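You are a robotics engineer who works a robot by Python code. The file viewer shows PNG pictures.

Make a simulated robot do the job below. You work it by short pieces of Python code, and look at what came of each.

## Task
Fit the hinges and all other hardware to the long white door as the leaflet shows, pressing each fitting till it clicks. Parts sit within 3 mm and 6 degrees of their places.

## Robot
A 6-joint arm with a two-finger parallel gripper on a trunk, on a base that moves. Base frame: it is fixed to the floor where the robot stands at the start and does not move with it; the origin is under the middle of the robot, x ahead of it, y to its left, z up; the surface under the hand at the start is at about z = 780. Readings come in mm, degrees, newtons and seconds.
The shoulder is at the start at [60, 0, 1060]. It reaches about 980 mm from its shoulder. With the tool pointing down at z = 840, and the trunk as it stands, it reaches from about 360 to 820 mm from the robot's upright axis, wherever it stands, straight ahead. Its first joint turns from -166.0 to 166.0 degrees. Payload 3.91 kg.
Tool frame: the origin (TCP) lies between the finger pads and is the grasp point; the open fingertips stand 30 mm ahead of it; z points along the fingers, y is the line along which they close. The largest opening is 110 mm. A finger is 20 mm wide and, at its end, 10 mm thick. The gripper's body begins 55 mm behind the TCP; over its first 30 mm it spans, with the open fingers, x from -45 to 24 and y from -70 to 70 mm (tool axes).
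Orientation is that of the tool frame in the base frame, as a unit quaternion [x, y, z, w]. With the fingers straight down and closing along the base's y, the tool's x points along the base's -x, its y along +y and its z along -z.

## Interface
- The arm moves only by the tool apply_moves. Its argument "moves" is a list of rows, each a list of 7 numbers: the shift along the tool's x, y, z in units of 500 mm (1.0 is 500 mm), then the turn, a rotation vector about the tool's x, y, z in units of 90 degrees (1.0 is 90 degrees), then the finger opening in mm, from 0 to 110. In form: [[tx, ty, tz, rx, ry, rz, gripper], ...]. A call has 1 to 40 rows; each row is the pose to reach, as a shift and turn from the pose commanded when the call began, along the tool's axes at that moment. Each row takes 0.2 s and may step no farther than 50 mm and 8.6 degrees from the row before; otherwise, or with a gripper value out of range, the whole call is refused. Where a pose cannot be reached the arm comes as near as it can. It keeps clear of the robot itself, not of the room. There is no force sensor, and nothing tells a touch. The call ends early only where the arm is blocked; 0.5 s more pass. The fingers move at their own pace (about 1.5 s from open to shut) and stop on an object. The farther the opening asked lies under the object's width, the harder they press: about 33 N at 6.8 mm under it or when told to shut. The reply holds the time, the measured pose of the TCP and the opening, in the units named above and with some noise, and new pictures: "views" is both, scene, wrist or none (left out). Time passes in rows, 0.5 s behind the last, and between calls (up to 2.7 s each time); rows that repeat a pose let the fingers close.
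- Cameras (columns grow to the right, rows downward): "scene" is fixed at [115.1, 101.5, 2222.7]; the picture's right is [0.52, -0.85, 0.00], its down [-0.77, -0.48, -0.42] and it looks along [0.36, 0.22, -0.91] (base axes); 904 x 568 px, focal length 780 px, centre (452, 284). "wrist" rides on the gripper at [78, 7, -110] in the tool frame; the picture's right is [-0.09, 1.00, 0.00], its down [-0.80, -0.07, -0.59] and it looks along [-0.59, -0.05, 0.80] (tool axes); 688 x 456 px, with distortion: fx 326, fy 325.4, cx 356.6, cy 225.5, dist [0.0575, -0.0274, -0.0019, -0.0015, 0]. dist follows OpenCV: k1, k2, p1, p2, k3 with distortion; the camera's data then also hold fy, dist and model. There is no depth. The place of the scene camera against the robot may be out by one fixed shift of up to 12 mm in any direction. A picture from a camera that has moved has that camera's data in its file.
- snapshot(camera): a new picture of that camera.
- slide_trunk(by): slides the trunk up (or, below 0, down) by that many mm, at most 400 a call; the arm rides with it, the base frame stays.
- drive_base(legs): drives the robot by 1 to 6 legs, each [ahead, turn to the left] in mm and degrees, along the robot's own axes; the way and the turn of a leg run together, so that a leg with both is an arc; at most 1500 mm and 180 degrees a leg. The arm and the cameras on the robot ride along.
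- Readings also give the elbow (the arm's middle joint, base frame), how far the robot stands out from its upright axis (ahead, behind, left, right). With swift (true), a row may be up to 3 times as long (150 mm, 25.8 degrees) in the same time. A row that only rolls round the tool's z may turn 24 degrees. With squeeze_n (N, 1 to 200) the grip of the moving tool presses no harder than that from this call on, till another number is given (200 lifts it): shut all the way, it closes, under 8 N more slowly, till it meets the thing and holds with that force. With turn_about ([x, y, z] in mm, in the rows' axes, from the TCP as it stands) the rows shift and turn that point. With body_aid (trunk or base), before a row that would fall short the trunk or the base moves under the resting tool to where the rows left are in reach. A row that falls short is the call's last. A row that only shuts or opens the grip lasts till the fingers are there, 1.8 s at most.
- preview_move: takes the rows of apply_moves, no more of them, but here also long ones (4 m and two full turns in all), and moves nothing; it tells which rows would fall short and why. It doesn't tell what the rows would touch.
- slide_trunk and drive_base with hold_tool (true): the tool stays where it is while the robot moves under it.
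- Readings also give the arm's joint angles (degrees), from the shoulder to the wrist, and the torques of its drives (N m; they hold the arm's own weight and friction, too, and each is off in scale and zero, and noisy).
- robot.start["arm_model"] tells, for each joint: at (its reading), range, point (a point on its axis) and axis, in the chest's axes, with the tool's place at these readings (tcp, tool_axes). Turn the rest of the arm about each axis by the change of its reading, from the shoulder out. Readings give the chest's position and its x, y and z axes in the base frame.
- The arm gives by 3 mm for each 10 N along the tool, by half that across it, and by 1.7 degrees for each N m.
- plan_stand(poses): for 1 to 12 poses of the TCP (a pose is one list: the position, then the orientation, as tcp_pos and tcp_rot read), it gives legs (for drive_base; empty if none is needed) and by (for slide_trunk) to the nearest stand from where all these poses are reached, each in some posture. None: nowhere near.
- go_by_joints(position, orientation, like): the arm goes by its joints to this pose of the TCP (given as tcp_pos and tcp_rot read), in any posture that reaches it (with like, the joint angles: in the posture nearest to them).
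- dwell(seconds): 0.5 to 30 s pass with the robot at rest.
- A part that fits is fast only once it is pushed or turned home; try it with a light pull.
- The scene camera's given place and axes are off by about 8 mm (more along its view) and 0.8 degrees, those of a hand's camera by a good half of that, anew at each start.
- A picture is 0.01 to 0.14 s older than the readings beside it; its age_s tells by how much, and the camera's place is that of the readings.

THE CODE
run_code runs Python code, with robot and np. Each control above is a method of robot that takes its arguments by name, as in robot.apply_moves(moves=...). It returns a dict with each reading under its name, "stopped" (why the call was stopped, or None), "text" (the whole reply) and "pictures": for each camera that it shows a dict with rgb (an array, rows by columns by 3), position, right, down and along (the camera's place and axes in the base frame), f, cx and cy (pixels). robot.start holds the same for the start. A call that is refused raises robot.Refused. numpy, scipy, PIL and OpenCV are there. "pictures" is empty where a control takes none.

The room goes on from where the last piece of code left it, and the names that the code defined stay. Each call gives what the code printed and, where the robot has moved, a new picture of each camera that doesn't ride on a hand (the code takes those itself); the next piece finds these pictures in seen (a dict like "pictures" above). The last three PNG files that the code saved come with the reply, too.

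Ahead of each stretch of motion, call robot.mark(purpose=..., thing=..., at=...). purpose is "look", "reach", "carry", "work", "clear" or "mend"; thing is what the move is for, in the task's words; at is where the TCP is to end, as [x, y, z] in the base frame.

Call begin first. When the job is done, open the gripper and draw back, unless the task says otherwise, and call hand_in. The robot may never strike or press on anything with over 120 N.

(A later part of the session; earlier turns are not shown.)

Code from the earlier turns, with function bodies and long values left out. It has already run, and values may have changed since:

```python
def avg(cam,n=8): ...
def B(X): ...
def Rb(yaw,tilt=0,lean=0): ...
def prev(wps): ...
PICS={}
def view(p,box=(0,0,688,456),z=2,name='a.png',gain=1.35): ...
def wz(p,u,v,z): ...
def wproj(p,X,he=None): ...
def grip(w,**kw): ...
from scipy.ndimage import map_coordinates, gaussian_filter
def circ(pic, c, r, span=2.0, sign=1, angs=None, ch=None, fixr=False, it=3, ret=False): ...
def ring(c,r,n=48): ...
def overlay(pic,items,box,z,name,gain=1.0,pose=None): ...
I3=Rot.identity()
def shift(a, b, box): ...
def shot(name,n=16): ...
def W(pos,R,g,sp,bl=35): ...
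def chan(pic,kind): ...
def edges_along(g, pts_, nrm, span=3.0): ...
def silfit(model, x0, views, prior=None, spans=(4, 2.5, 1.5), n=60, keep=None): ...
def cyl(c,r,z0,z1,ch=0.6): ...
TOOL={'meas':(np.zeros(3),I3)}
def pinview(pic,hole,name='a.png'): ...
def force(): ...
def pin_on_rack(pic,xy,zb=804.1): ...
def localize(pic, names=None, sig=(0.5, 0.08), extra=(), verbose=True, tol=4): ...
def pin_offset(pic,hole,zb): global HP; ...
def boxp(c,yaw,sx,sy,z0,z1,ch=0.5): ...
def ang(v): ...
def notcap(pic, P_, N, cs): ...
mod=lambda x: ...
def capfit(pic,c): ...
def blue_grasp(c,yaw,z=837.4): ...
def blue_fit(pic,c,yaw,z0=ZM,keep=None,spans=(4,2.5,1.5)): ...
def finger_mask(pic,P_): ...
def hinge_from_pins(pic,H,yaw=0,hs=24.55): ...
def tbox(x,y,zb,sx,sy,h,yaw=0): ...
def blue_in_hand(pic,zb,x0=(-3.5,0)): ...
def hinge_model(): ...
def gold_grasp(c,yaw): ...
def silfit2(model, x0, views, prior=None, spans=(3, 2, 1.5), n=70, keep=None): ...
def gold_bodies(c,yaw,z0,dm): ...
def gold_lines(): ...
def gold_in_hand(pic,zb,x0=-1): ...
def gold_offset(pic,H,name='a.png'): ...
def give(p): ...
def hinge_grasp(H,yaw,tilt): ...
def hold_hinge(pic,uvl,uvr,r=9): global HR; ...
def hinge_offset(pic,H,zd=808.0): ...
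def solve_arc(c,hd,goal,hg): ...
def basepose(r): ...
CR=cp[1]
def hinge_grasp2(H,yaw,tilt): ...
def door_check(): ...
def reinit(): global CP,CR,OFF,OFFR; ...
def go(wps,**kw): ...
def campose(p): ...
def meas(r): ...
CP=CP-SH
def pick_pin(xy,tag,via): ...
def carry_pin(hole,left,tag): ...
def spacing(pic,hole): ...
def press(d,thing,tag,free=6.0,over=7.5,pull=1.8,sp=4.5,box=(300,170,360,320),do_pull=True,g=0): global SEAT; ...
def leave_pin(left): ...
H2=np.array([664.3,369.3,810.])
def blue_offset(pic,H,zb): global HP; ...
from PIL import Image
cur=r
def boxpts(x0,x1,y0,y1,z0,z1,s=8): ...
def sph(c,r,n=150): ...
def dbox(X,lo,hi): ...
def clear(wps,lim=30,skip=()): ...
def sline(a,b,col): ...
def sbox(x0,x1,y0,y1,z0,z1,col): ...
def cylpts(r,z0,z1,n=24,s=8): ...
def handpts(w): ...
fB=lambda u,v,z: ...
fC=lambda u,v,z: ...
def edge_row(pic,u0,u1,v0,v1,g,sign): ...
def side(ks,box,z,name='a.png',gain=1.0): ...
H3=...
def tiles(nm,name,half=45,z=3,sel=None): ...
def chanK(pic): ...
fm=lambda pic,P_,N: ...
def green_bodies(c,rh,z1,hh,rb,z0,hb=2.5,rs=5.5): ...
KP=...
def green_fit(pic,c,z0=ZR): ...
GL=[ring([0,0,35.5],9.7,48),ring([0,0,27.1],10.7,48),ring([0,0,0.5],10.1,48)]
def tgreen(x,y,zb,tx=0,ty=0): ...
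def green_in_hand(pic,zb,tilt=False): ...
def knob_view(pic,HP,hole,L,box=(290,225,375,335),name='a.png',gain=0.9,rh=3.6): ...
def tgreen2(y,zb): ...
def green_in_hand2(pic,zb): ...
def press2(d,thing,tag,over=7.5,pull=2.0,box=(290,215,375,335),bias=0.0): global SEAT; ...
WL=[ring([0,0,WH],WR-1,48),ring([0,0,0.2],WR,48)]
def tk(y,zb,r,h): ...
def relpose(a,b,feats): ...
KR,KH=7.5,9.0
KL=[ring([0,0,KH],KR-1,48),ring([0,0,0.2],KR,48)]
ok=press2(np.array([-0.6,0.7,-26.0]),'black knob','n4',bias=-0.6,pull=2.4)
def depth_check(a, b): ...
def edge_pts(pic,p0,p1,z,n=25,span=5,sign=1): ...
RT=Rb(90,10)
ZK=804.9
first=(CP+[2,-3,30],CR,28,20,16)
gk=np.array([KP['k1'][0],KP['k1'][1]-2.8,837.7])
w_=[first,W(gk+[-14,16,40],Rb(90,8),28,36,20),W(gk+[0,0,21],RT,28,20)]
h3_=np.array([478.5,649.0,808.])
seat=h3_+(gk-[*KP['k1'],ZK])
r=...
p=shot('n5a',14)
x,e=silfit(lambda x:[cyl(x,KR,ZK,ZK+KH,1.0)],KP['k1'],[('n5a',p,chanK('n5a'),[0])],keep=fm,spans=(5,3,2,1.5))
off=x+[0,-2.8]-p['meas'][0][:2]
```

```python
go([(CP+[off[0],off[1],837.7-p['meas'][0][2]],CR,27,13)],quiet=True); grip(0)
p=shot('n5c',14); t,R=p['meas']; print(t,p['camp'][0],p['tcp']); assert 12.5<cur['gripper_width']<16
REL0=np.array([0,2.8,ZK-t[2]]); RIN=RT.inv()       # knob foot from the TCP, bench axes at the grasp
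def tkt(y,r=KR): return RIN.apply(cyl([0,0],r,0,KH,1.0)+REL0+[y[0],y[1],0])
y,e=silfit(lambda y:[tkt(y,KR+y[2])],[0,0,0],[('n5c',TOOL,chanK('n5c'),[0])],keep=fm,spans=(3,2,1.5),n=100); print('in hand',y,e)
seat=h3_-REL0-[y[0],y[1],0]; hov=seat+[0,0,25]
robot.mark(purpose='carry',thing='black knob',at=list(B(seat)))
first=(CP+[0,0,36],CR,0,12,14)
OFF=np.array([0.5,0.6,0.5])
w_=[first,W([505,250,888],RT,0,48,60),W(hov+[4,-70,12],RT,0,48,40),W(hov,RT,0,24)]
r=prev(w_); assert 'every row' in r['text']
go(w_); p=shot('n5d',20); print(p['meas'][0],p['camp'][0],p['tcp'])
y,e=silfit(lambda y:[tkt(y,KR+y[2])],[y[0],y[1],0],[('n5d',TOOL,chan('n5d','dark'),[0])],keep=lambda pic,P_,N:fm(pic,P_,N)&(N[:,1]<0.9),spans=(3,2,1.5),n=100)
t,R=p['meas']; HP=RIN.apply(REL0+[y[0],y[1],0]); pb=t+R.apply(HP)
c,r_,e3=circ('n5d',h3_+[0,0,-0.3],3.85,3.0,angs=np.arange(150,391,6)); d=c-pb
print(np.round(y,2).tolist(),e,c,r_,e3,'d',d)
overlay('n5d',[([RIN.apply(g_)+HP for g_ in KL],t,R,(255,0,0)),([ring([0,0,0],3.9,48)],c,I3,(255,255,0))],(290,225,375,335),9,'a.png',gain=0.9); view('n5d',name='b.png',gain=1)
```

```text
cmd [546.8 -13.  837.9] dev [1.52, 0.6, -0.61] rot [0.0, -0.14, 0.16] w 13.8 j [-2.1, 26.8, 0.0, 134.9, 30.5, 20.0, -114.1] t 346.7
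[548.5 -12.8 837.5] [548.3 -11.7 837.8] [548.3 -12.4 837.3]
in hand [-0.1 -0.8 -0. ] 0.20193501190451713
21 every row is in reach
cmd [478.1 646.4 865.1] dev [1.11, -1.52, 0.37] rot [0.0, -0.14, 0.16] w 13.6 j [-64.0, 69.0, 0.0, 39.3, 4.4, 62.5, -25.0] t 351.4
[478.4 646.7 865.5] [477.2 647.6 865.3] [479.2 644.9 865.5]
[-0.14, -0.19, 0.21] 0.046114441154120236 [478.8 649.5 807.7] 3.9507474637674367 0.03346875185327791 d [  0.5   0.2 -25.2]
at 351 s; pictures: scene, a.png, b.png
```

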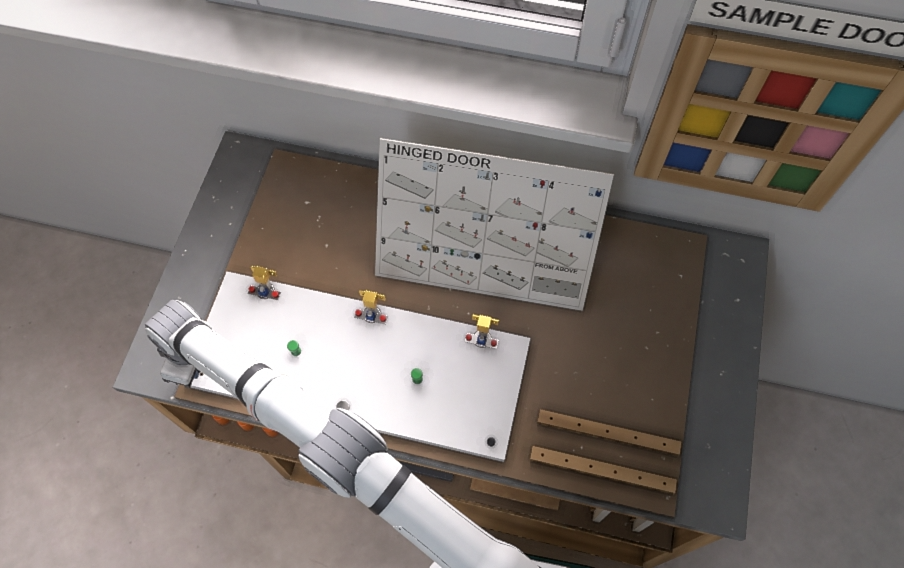

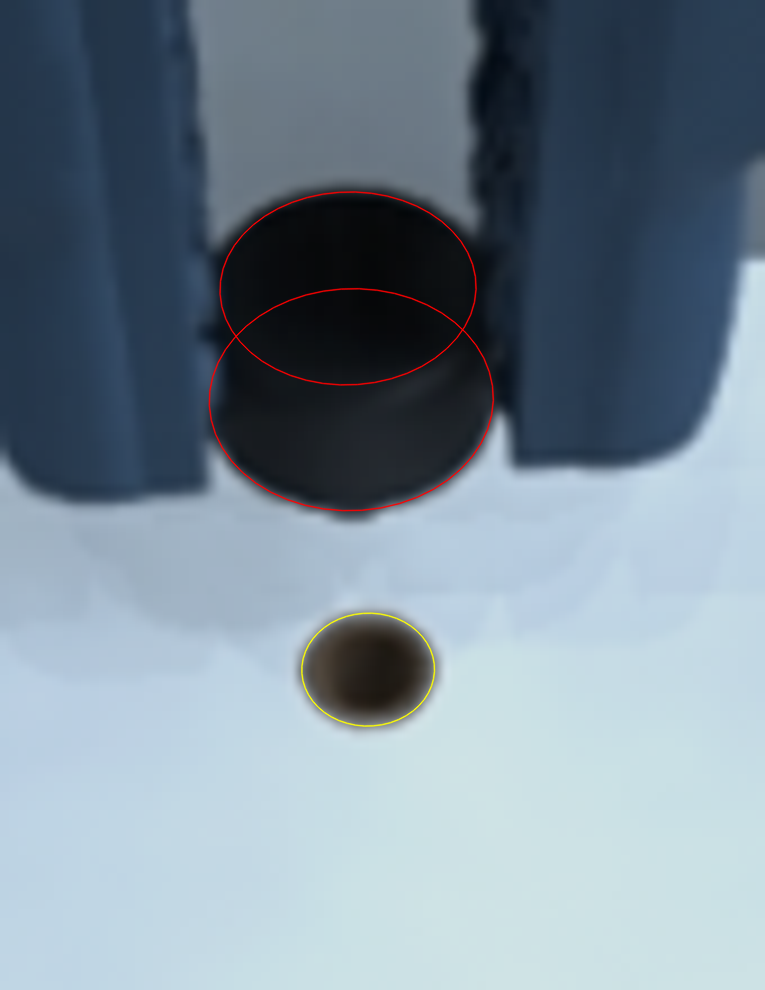

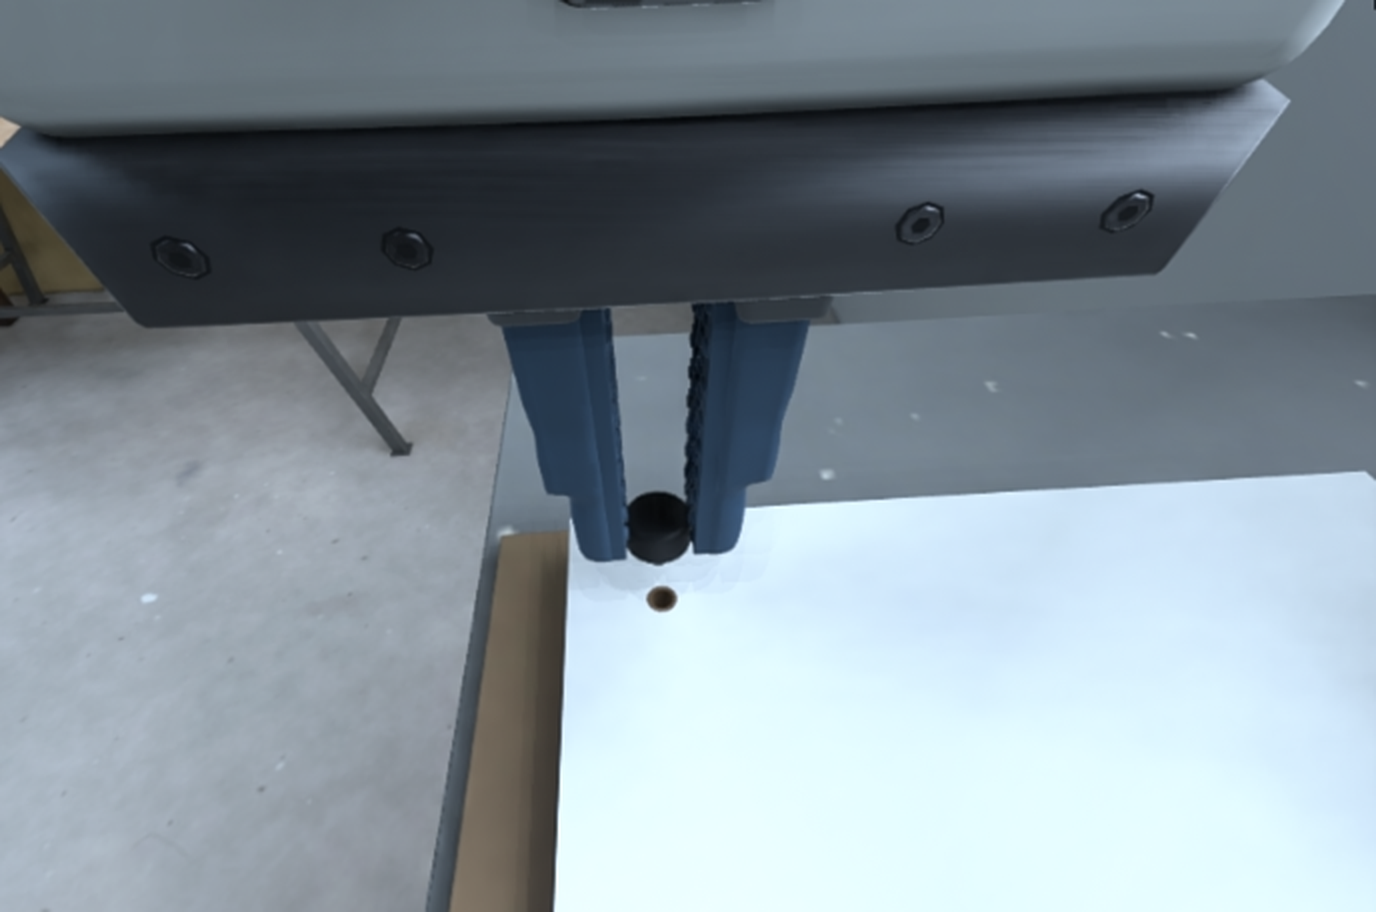

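```python
ok=press2(np.array([0.5,0.2,-25.2]),'black knob','n5',bias=-0.1,pull=2.4)
if ok:
    side(('n5_press','n5_pull'),(0,140,688,456),1,'b.png')
    print('scene shifts',shift('n5_press','n5_pull',(225,230,285,300)),shift('n5_press','n5_pull',(400,180,688,260)),'knob',shift('n5_press','n5_pull',(312,240,348,290)))
```

```text
press: give [-0.8 -1.7  8.4] of 7.5 torque [9.4 3.5] w 13.6
pull: give [-0.4 -0.5 -2.4] of -2.4 torque [-5.3 -3.4] t 354.8
scene shifts [0.1 0.1] [ 0.2 -0.5] knob [-0.  -0.1]
at 355 s; pictures: scene, a.png, b.png
```

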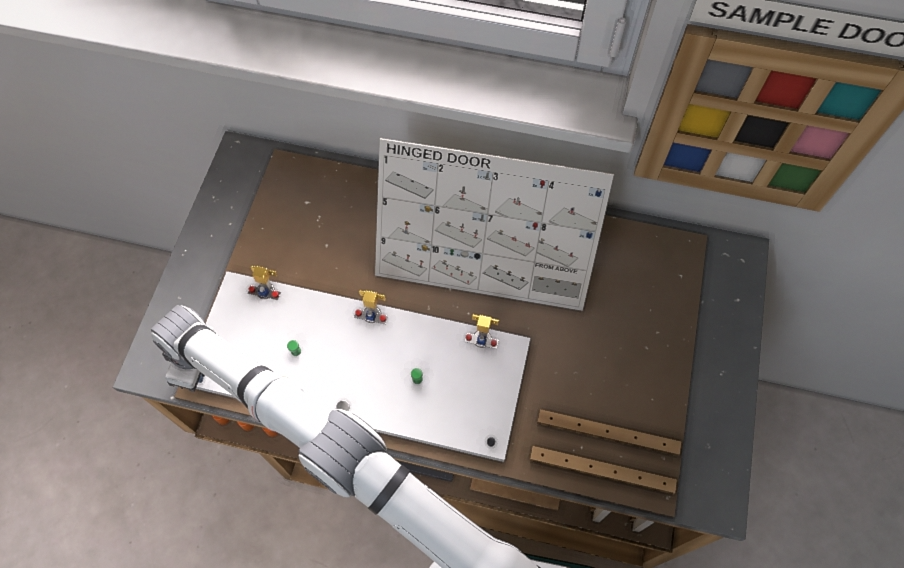

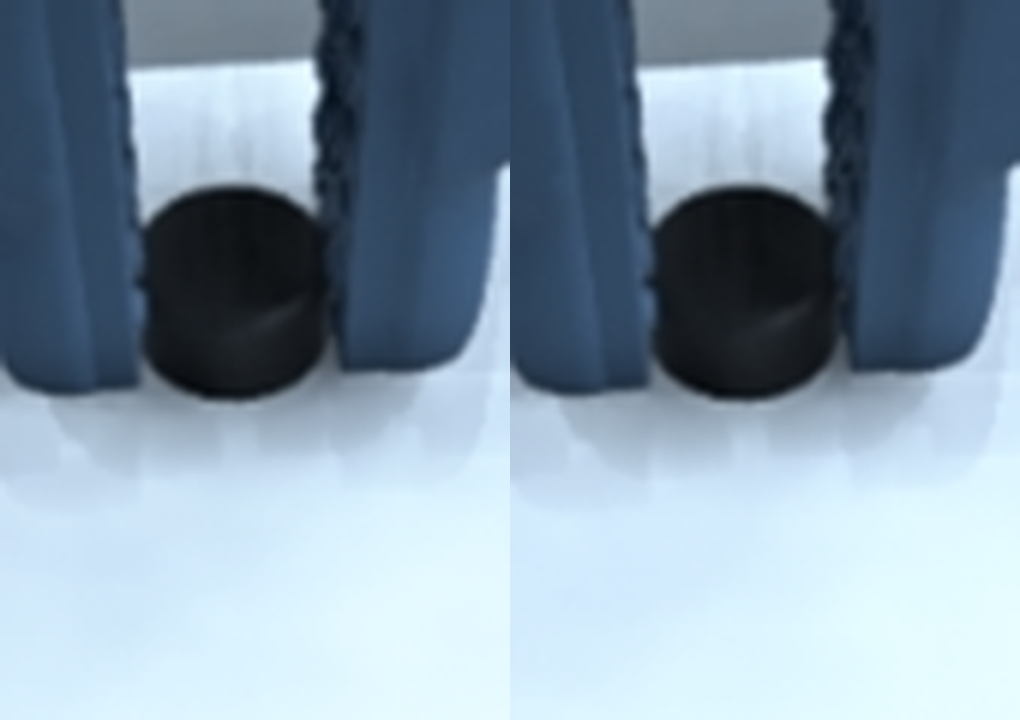

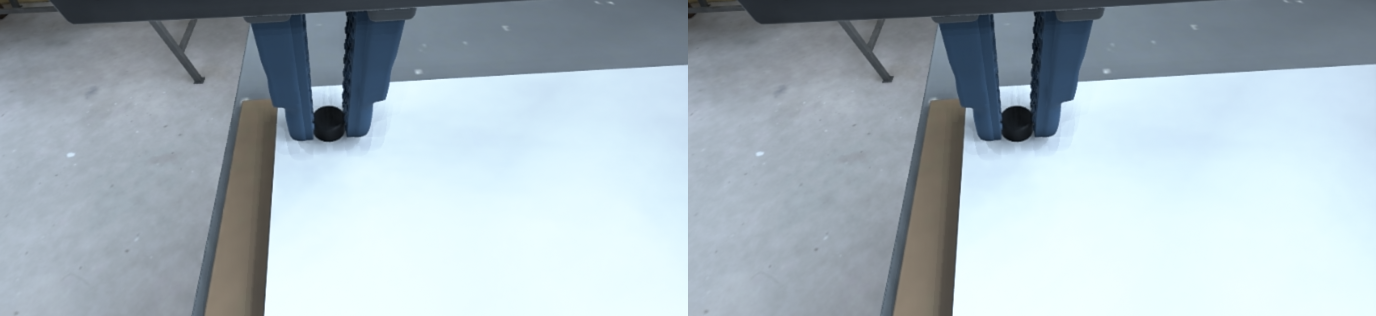

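```python
end=np.array([365,420,965.])
robot.mark(purpose='clear',thing='black knob',at=list(B(end)))
grip(30,quiet=True); p=shot('n5_rel',8); print('spring-back',shift('n5_pull','n5_rel',(420,180,688,260)))
w_=[(CP+[0,-3,38],CR,40,22,20),W(end,Rb(40,15),60,42)]
r=prev(w_); assert 'every row' in r['text']
go(w_); p=shot('end',12); view(p,name='b.png',gain=1.0)
S=avg('scene',10)['rgb']
Image.fromarray(S[250:475,170:545]).resize((1500,900),Image.LANCZOS).save('a.png')
```

```text
spring-back [3.8 4.9]
11 every row is in reach
cmd [364.5 419.4 964.5] dev [0.53, -1.59, 1.0] rot [0.31, -0.17, 0.12] w 60.3 j [-70.2, 22.9, 0.0, 111.1, -14.5, 33.9, 44.2] t 358.1
at 358 s; pictures: scene, b.png, a.png
```

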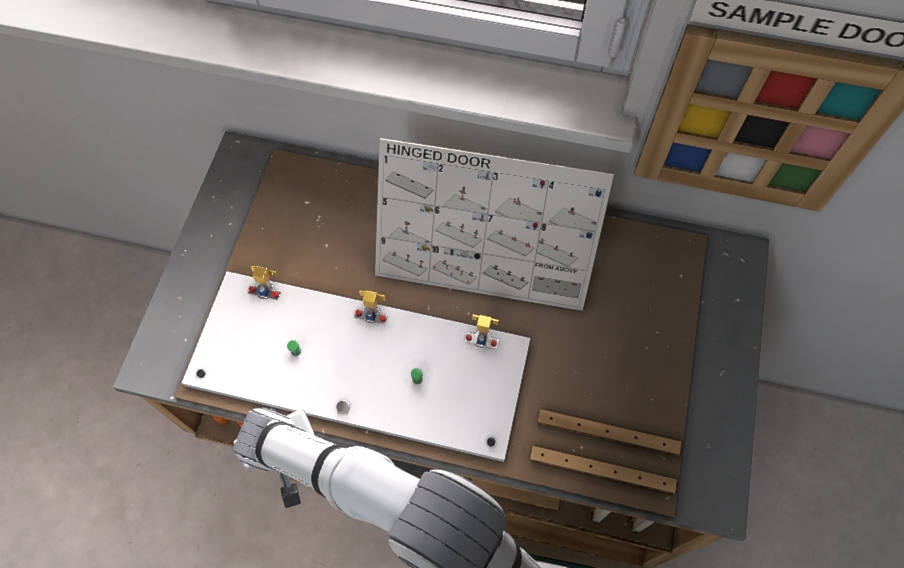

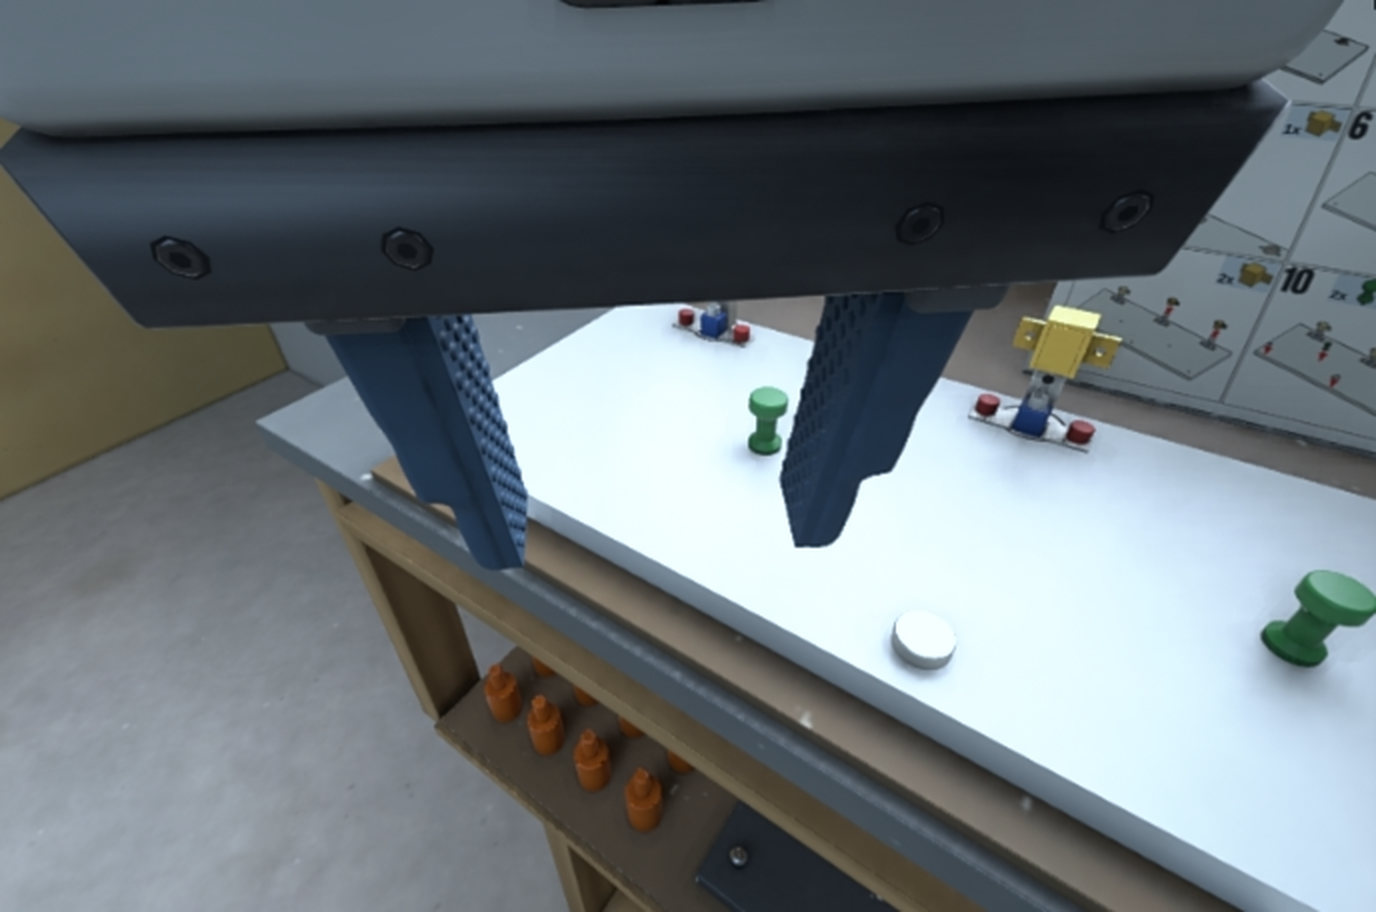

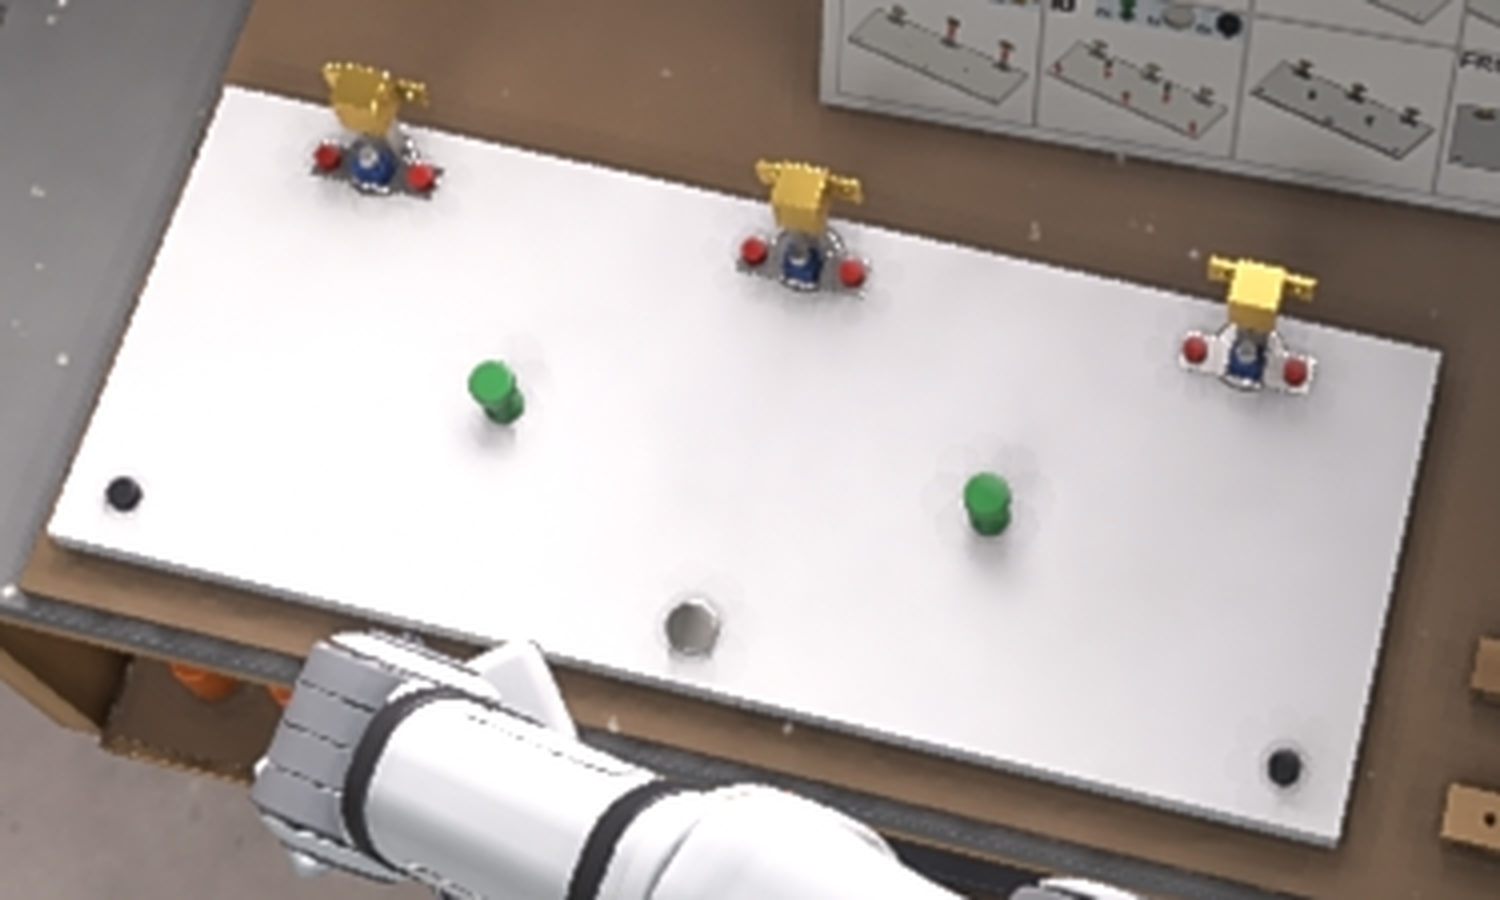

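```python
p=PICS['end']
for nm,c,L in (('w',[478.3,369.8],WL),('g1',[563.2,489.8],GL),('g2',[563.6,249.6],GL)):
    print(nm,np.round(wproj(p,np.array([*c,812.]))[0]))
overlay('end',[(WL,np.array([478.3,369.8,808]),I3,(255,0,0))],(430,290,495,350),10,'a.png',gain=0.9)
x,e=silfit2(lambda x:green_bodies(x[:2],10.7,808+35.5,8.4,10.1,808+.6),[563.6,249.6],[('end',p,chan('end','dark'))],keep=lambda pic,P_,N:P_[:,0]<684,spans=(5,3,2)); print('g2',x,e)
x,e=silfit2(lambda x:green_bodies(x[:2],10.7,808+35.5,8.4,10.1,808+.6),[563.2,489.8],[('end',p,chan('end','dark'))],keep=fm,spans=(5,3,2)); print('g1',x,e)
x,e=hinge_from_pins('end',H2); print('hinge2',x,e)
S0=robot.start['pictures']['scene']['rgb'].astype(float); S1=S.astype(float)
df=np.abs(gaussian_filter(S0.mean(2),0.8)*S1.mean()/S0.mean()-gaussian_filter(S1.mean(2),0.8))
Image.fromarray(np.clip(df*4,0,255).astype(np.uint8)).resize((1356,852)).save('b.png')
view('end',(470,140,580,240),8,'c.png',gain=1.0)
```

```text
w [461. 319.]
g1 [382. 219.]
g2 [648. 319.]
g2 [562.2 250. ] 0.13769811420660555
g1 [562.  489.3] 0.1470372818728079
hinge2 [664.4 369.6   0.9   5.  811.1 810.2] 0.16232776160596918
at 358 s; pictures: a.png, b.png, c.png
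```

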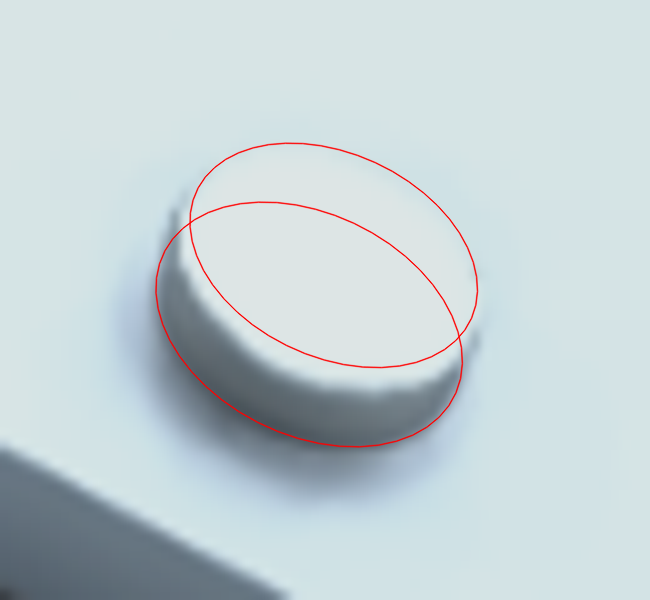

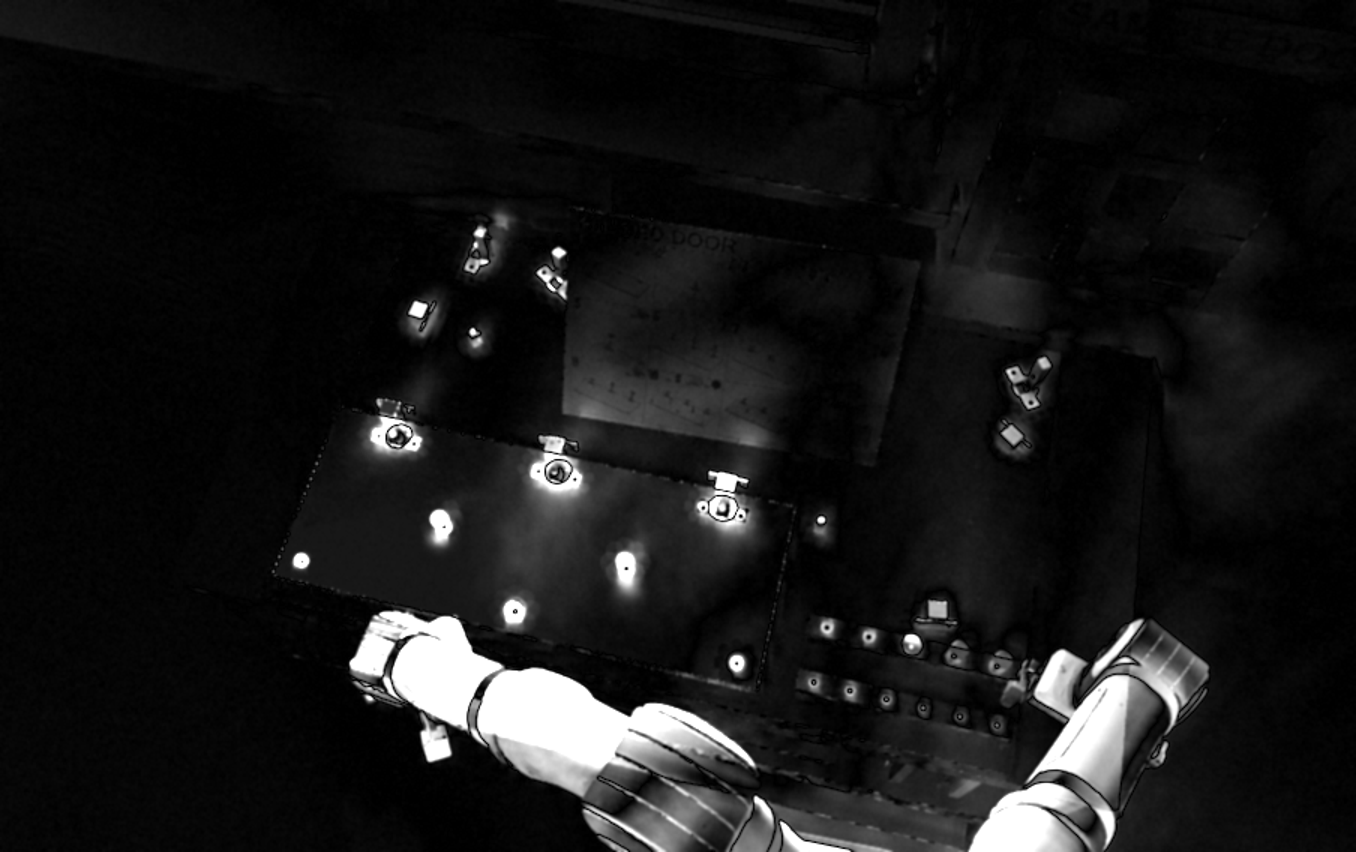

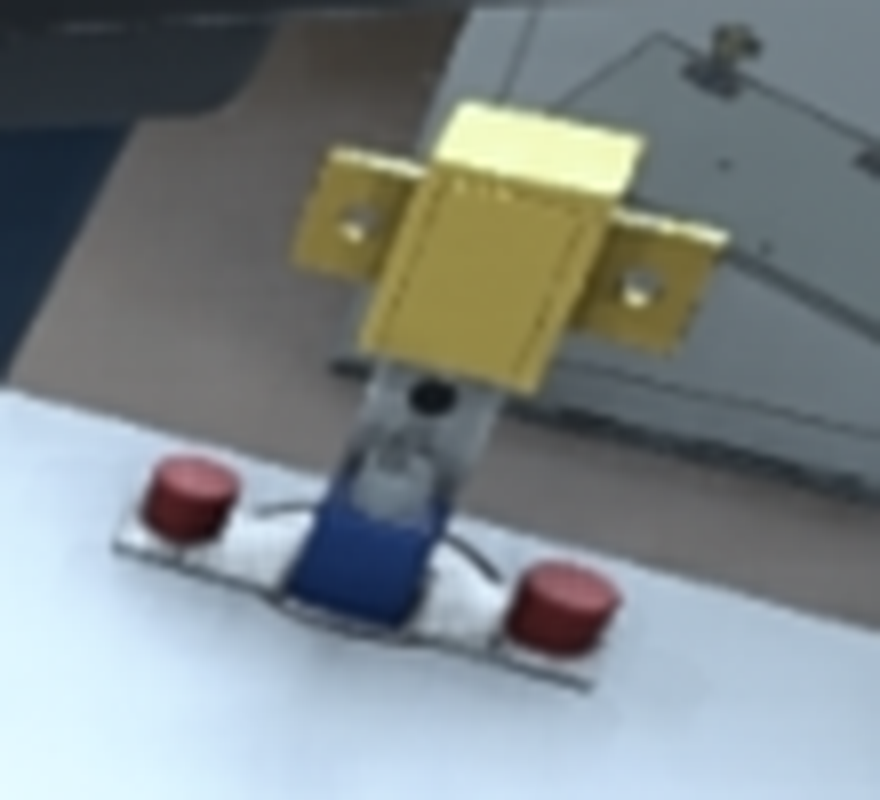

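Request:
hand_in()

```text
Handed in.
```

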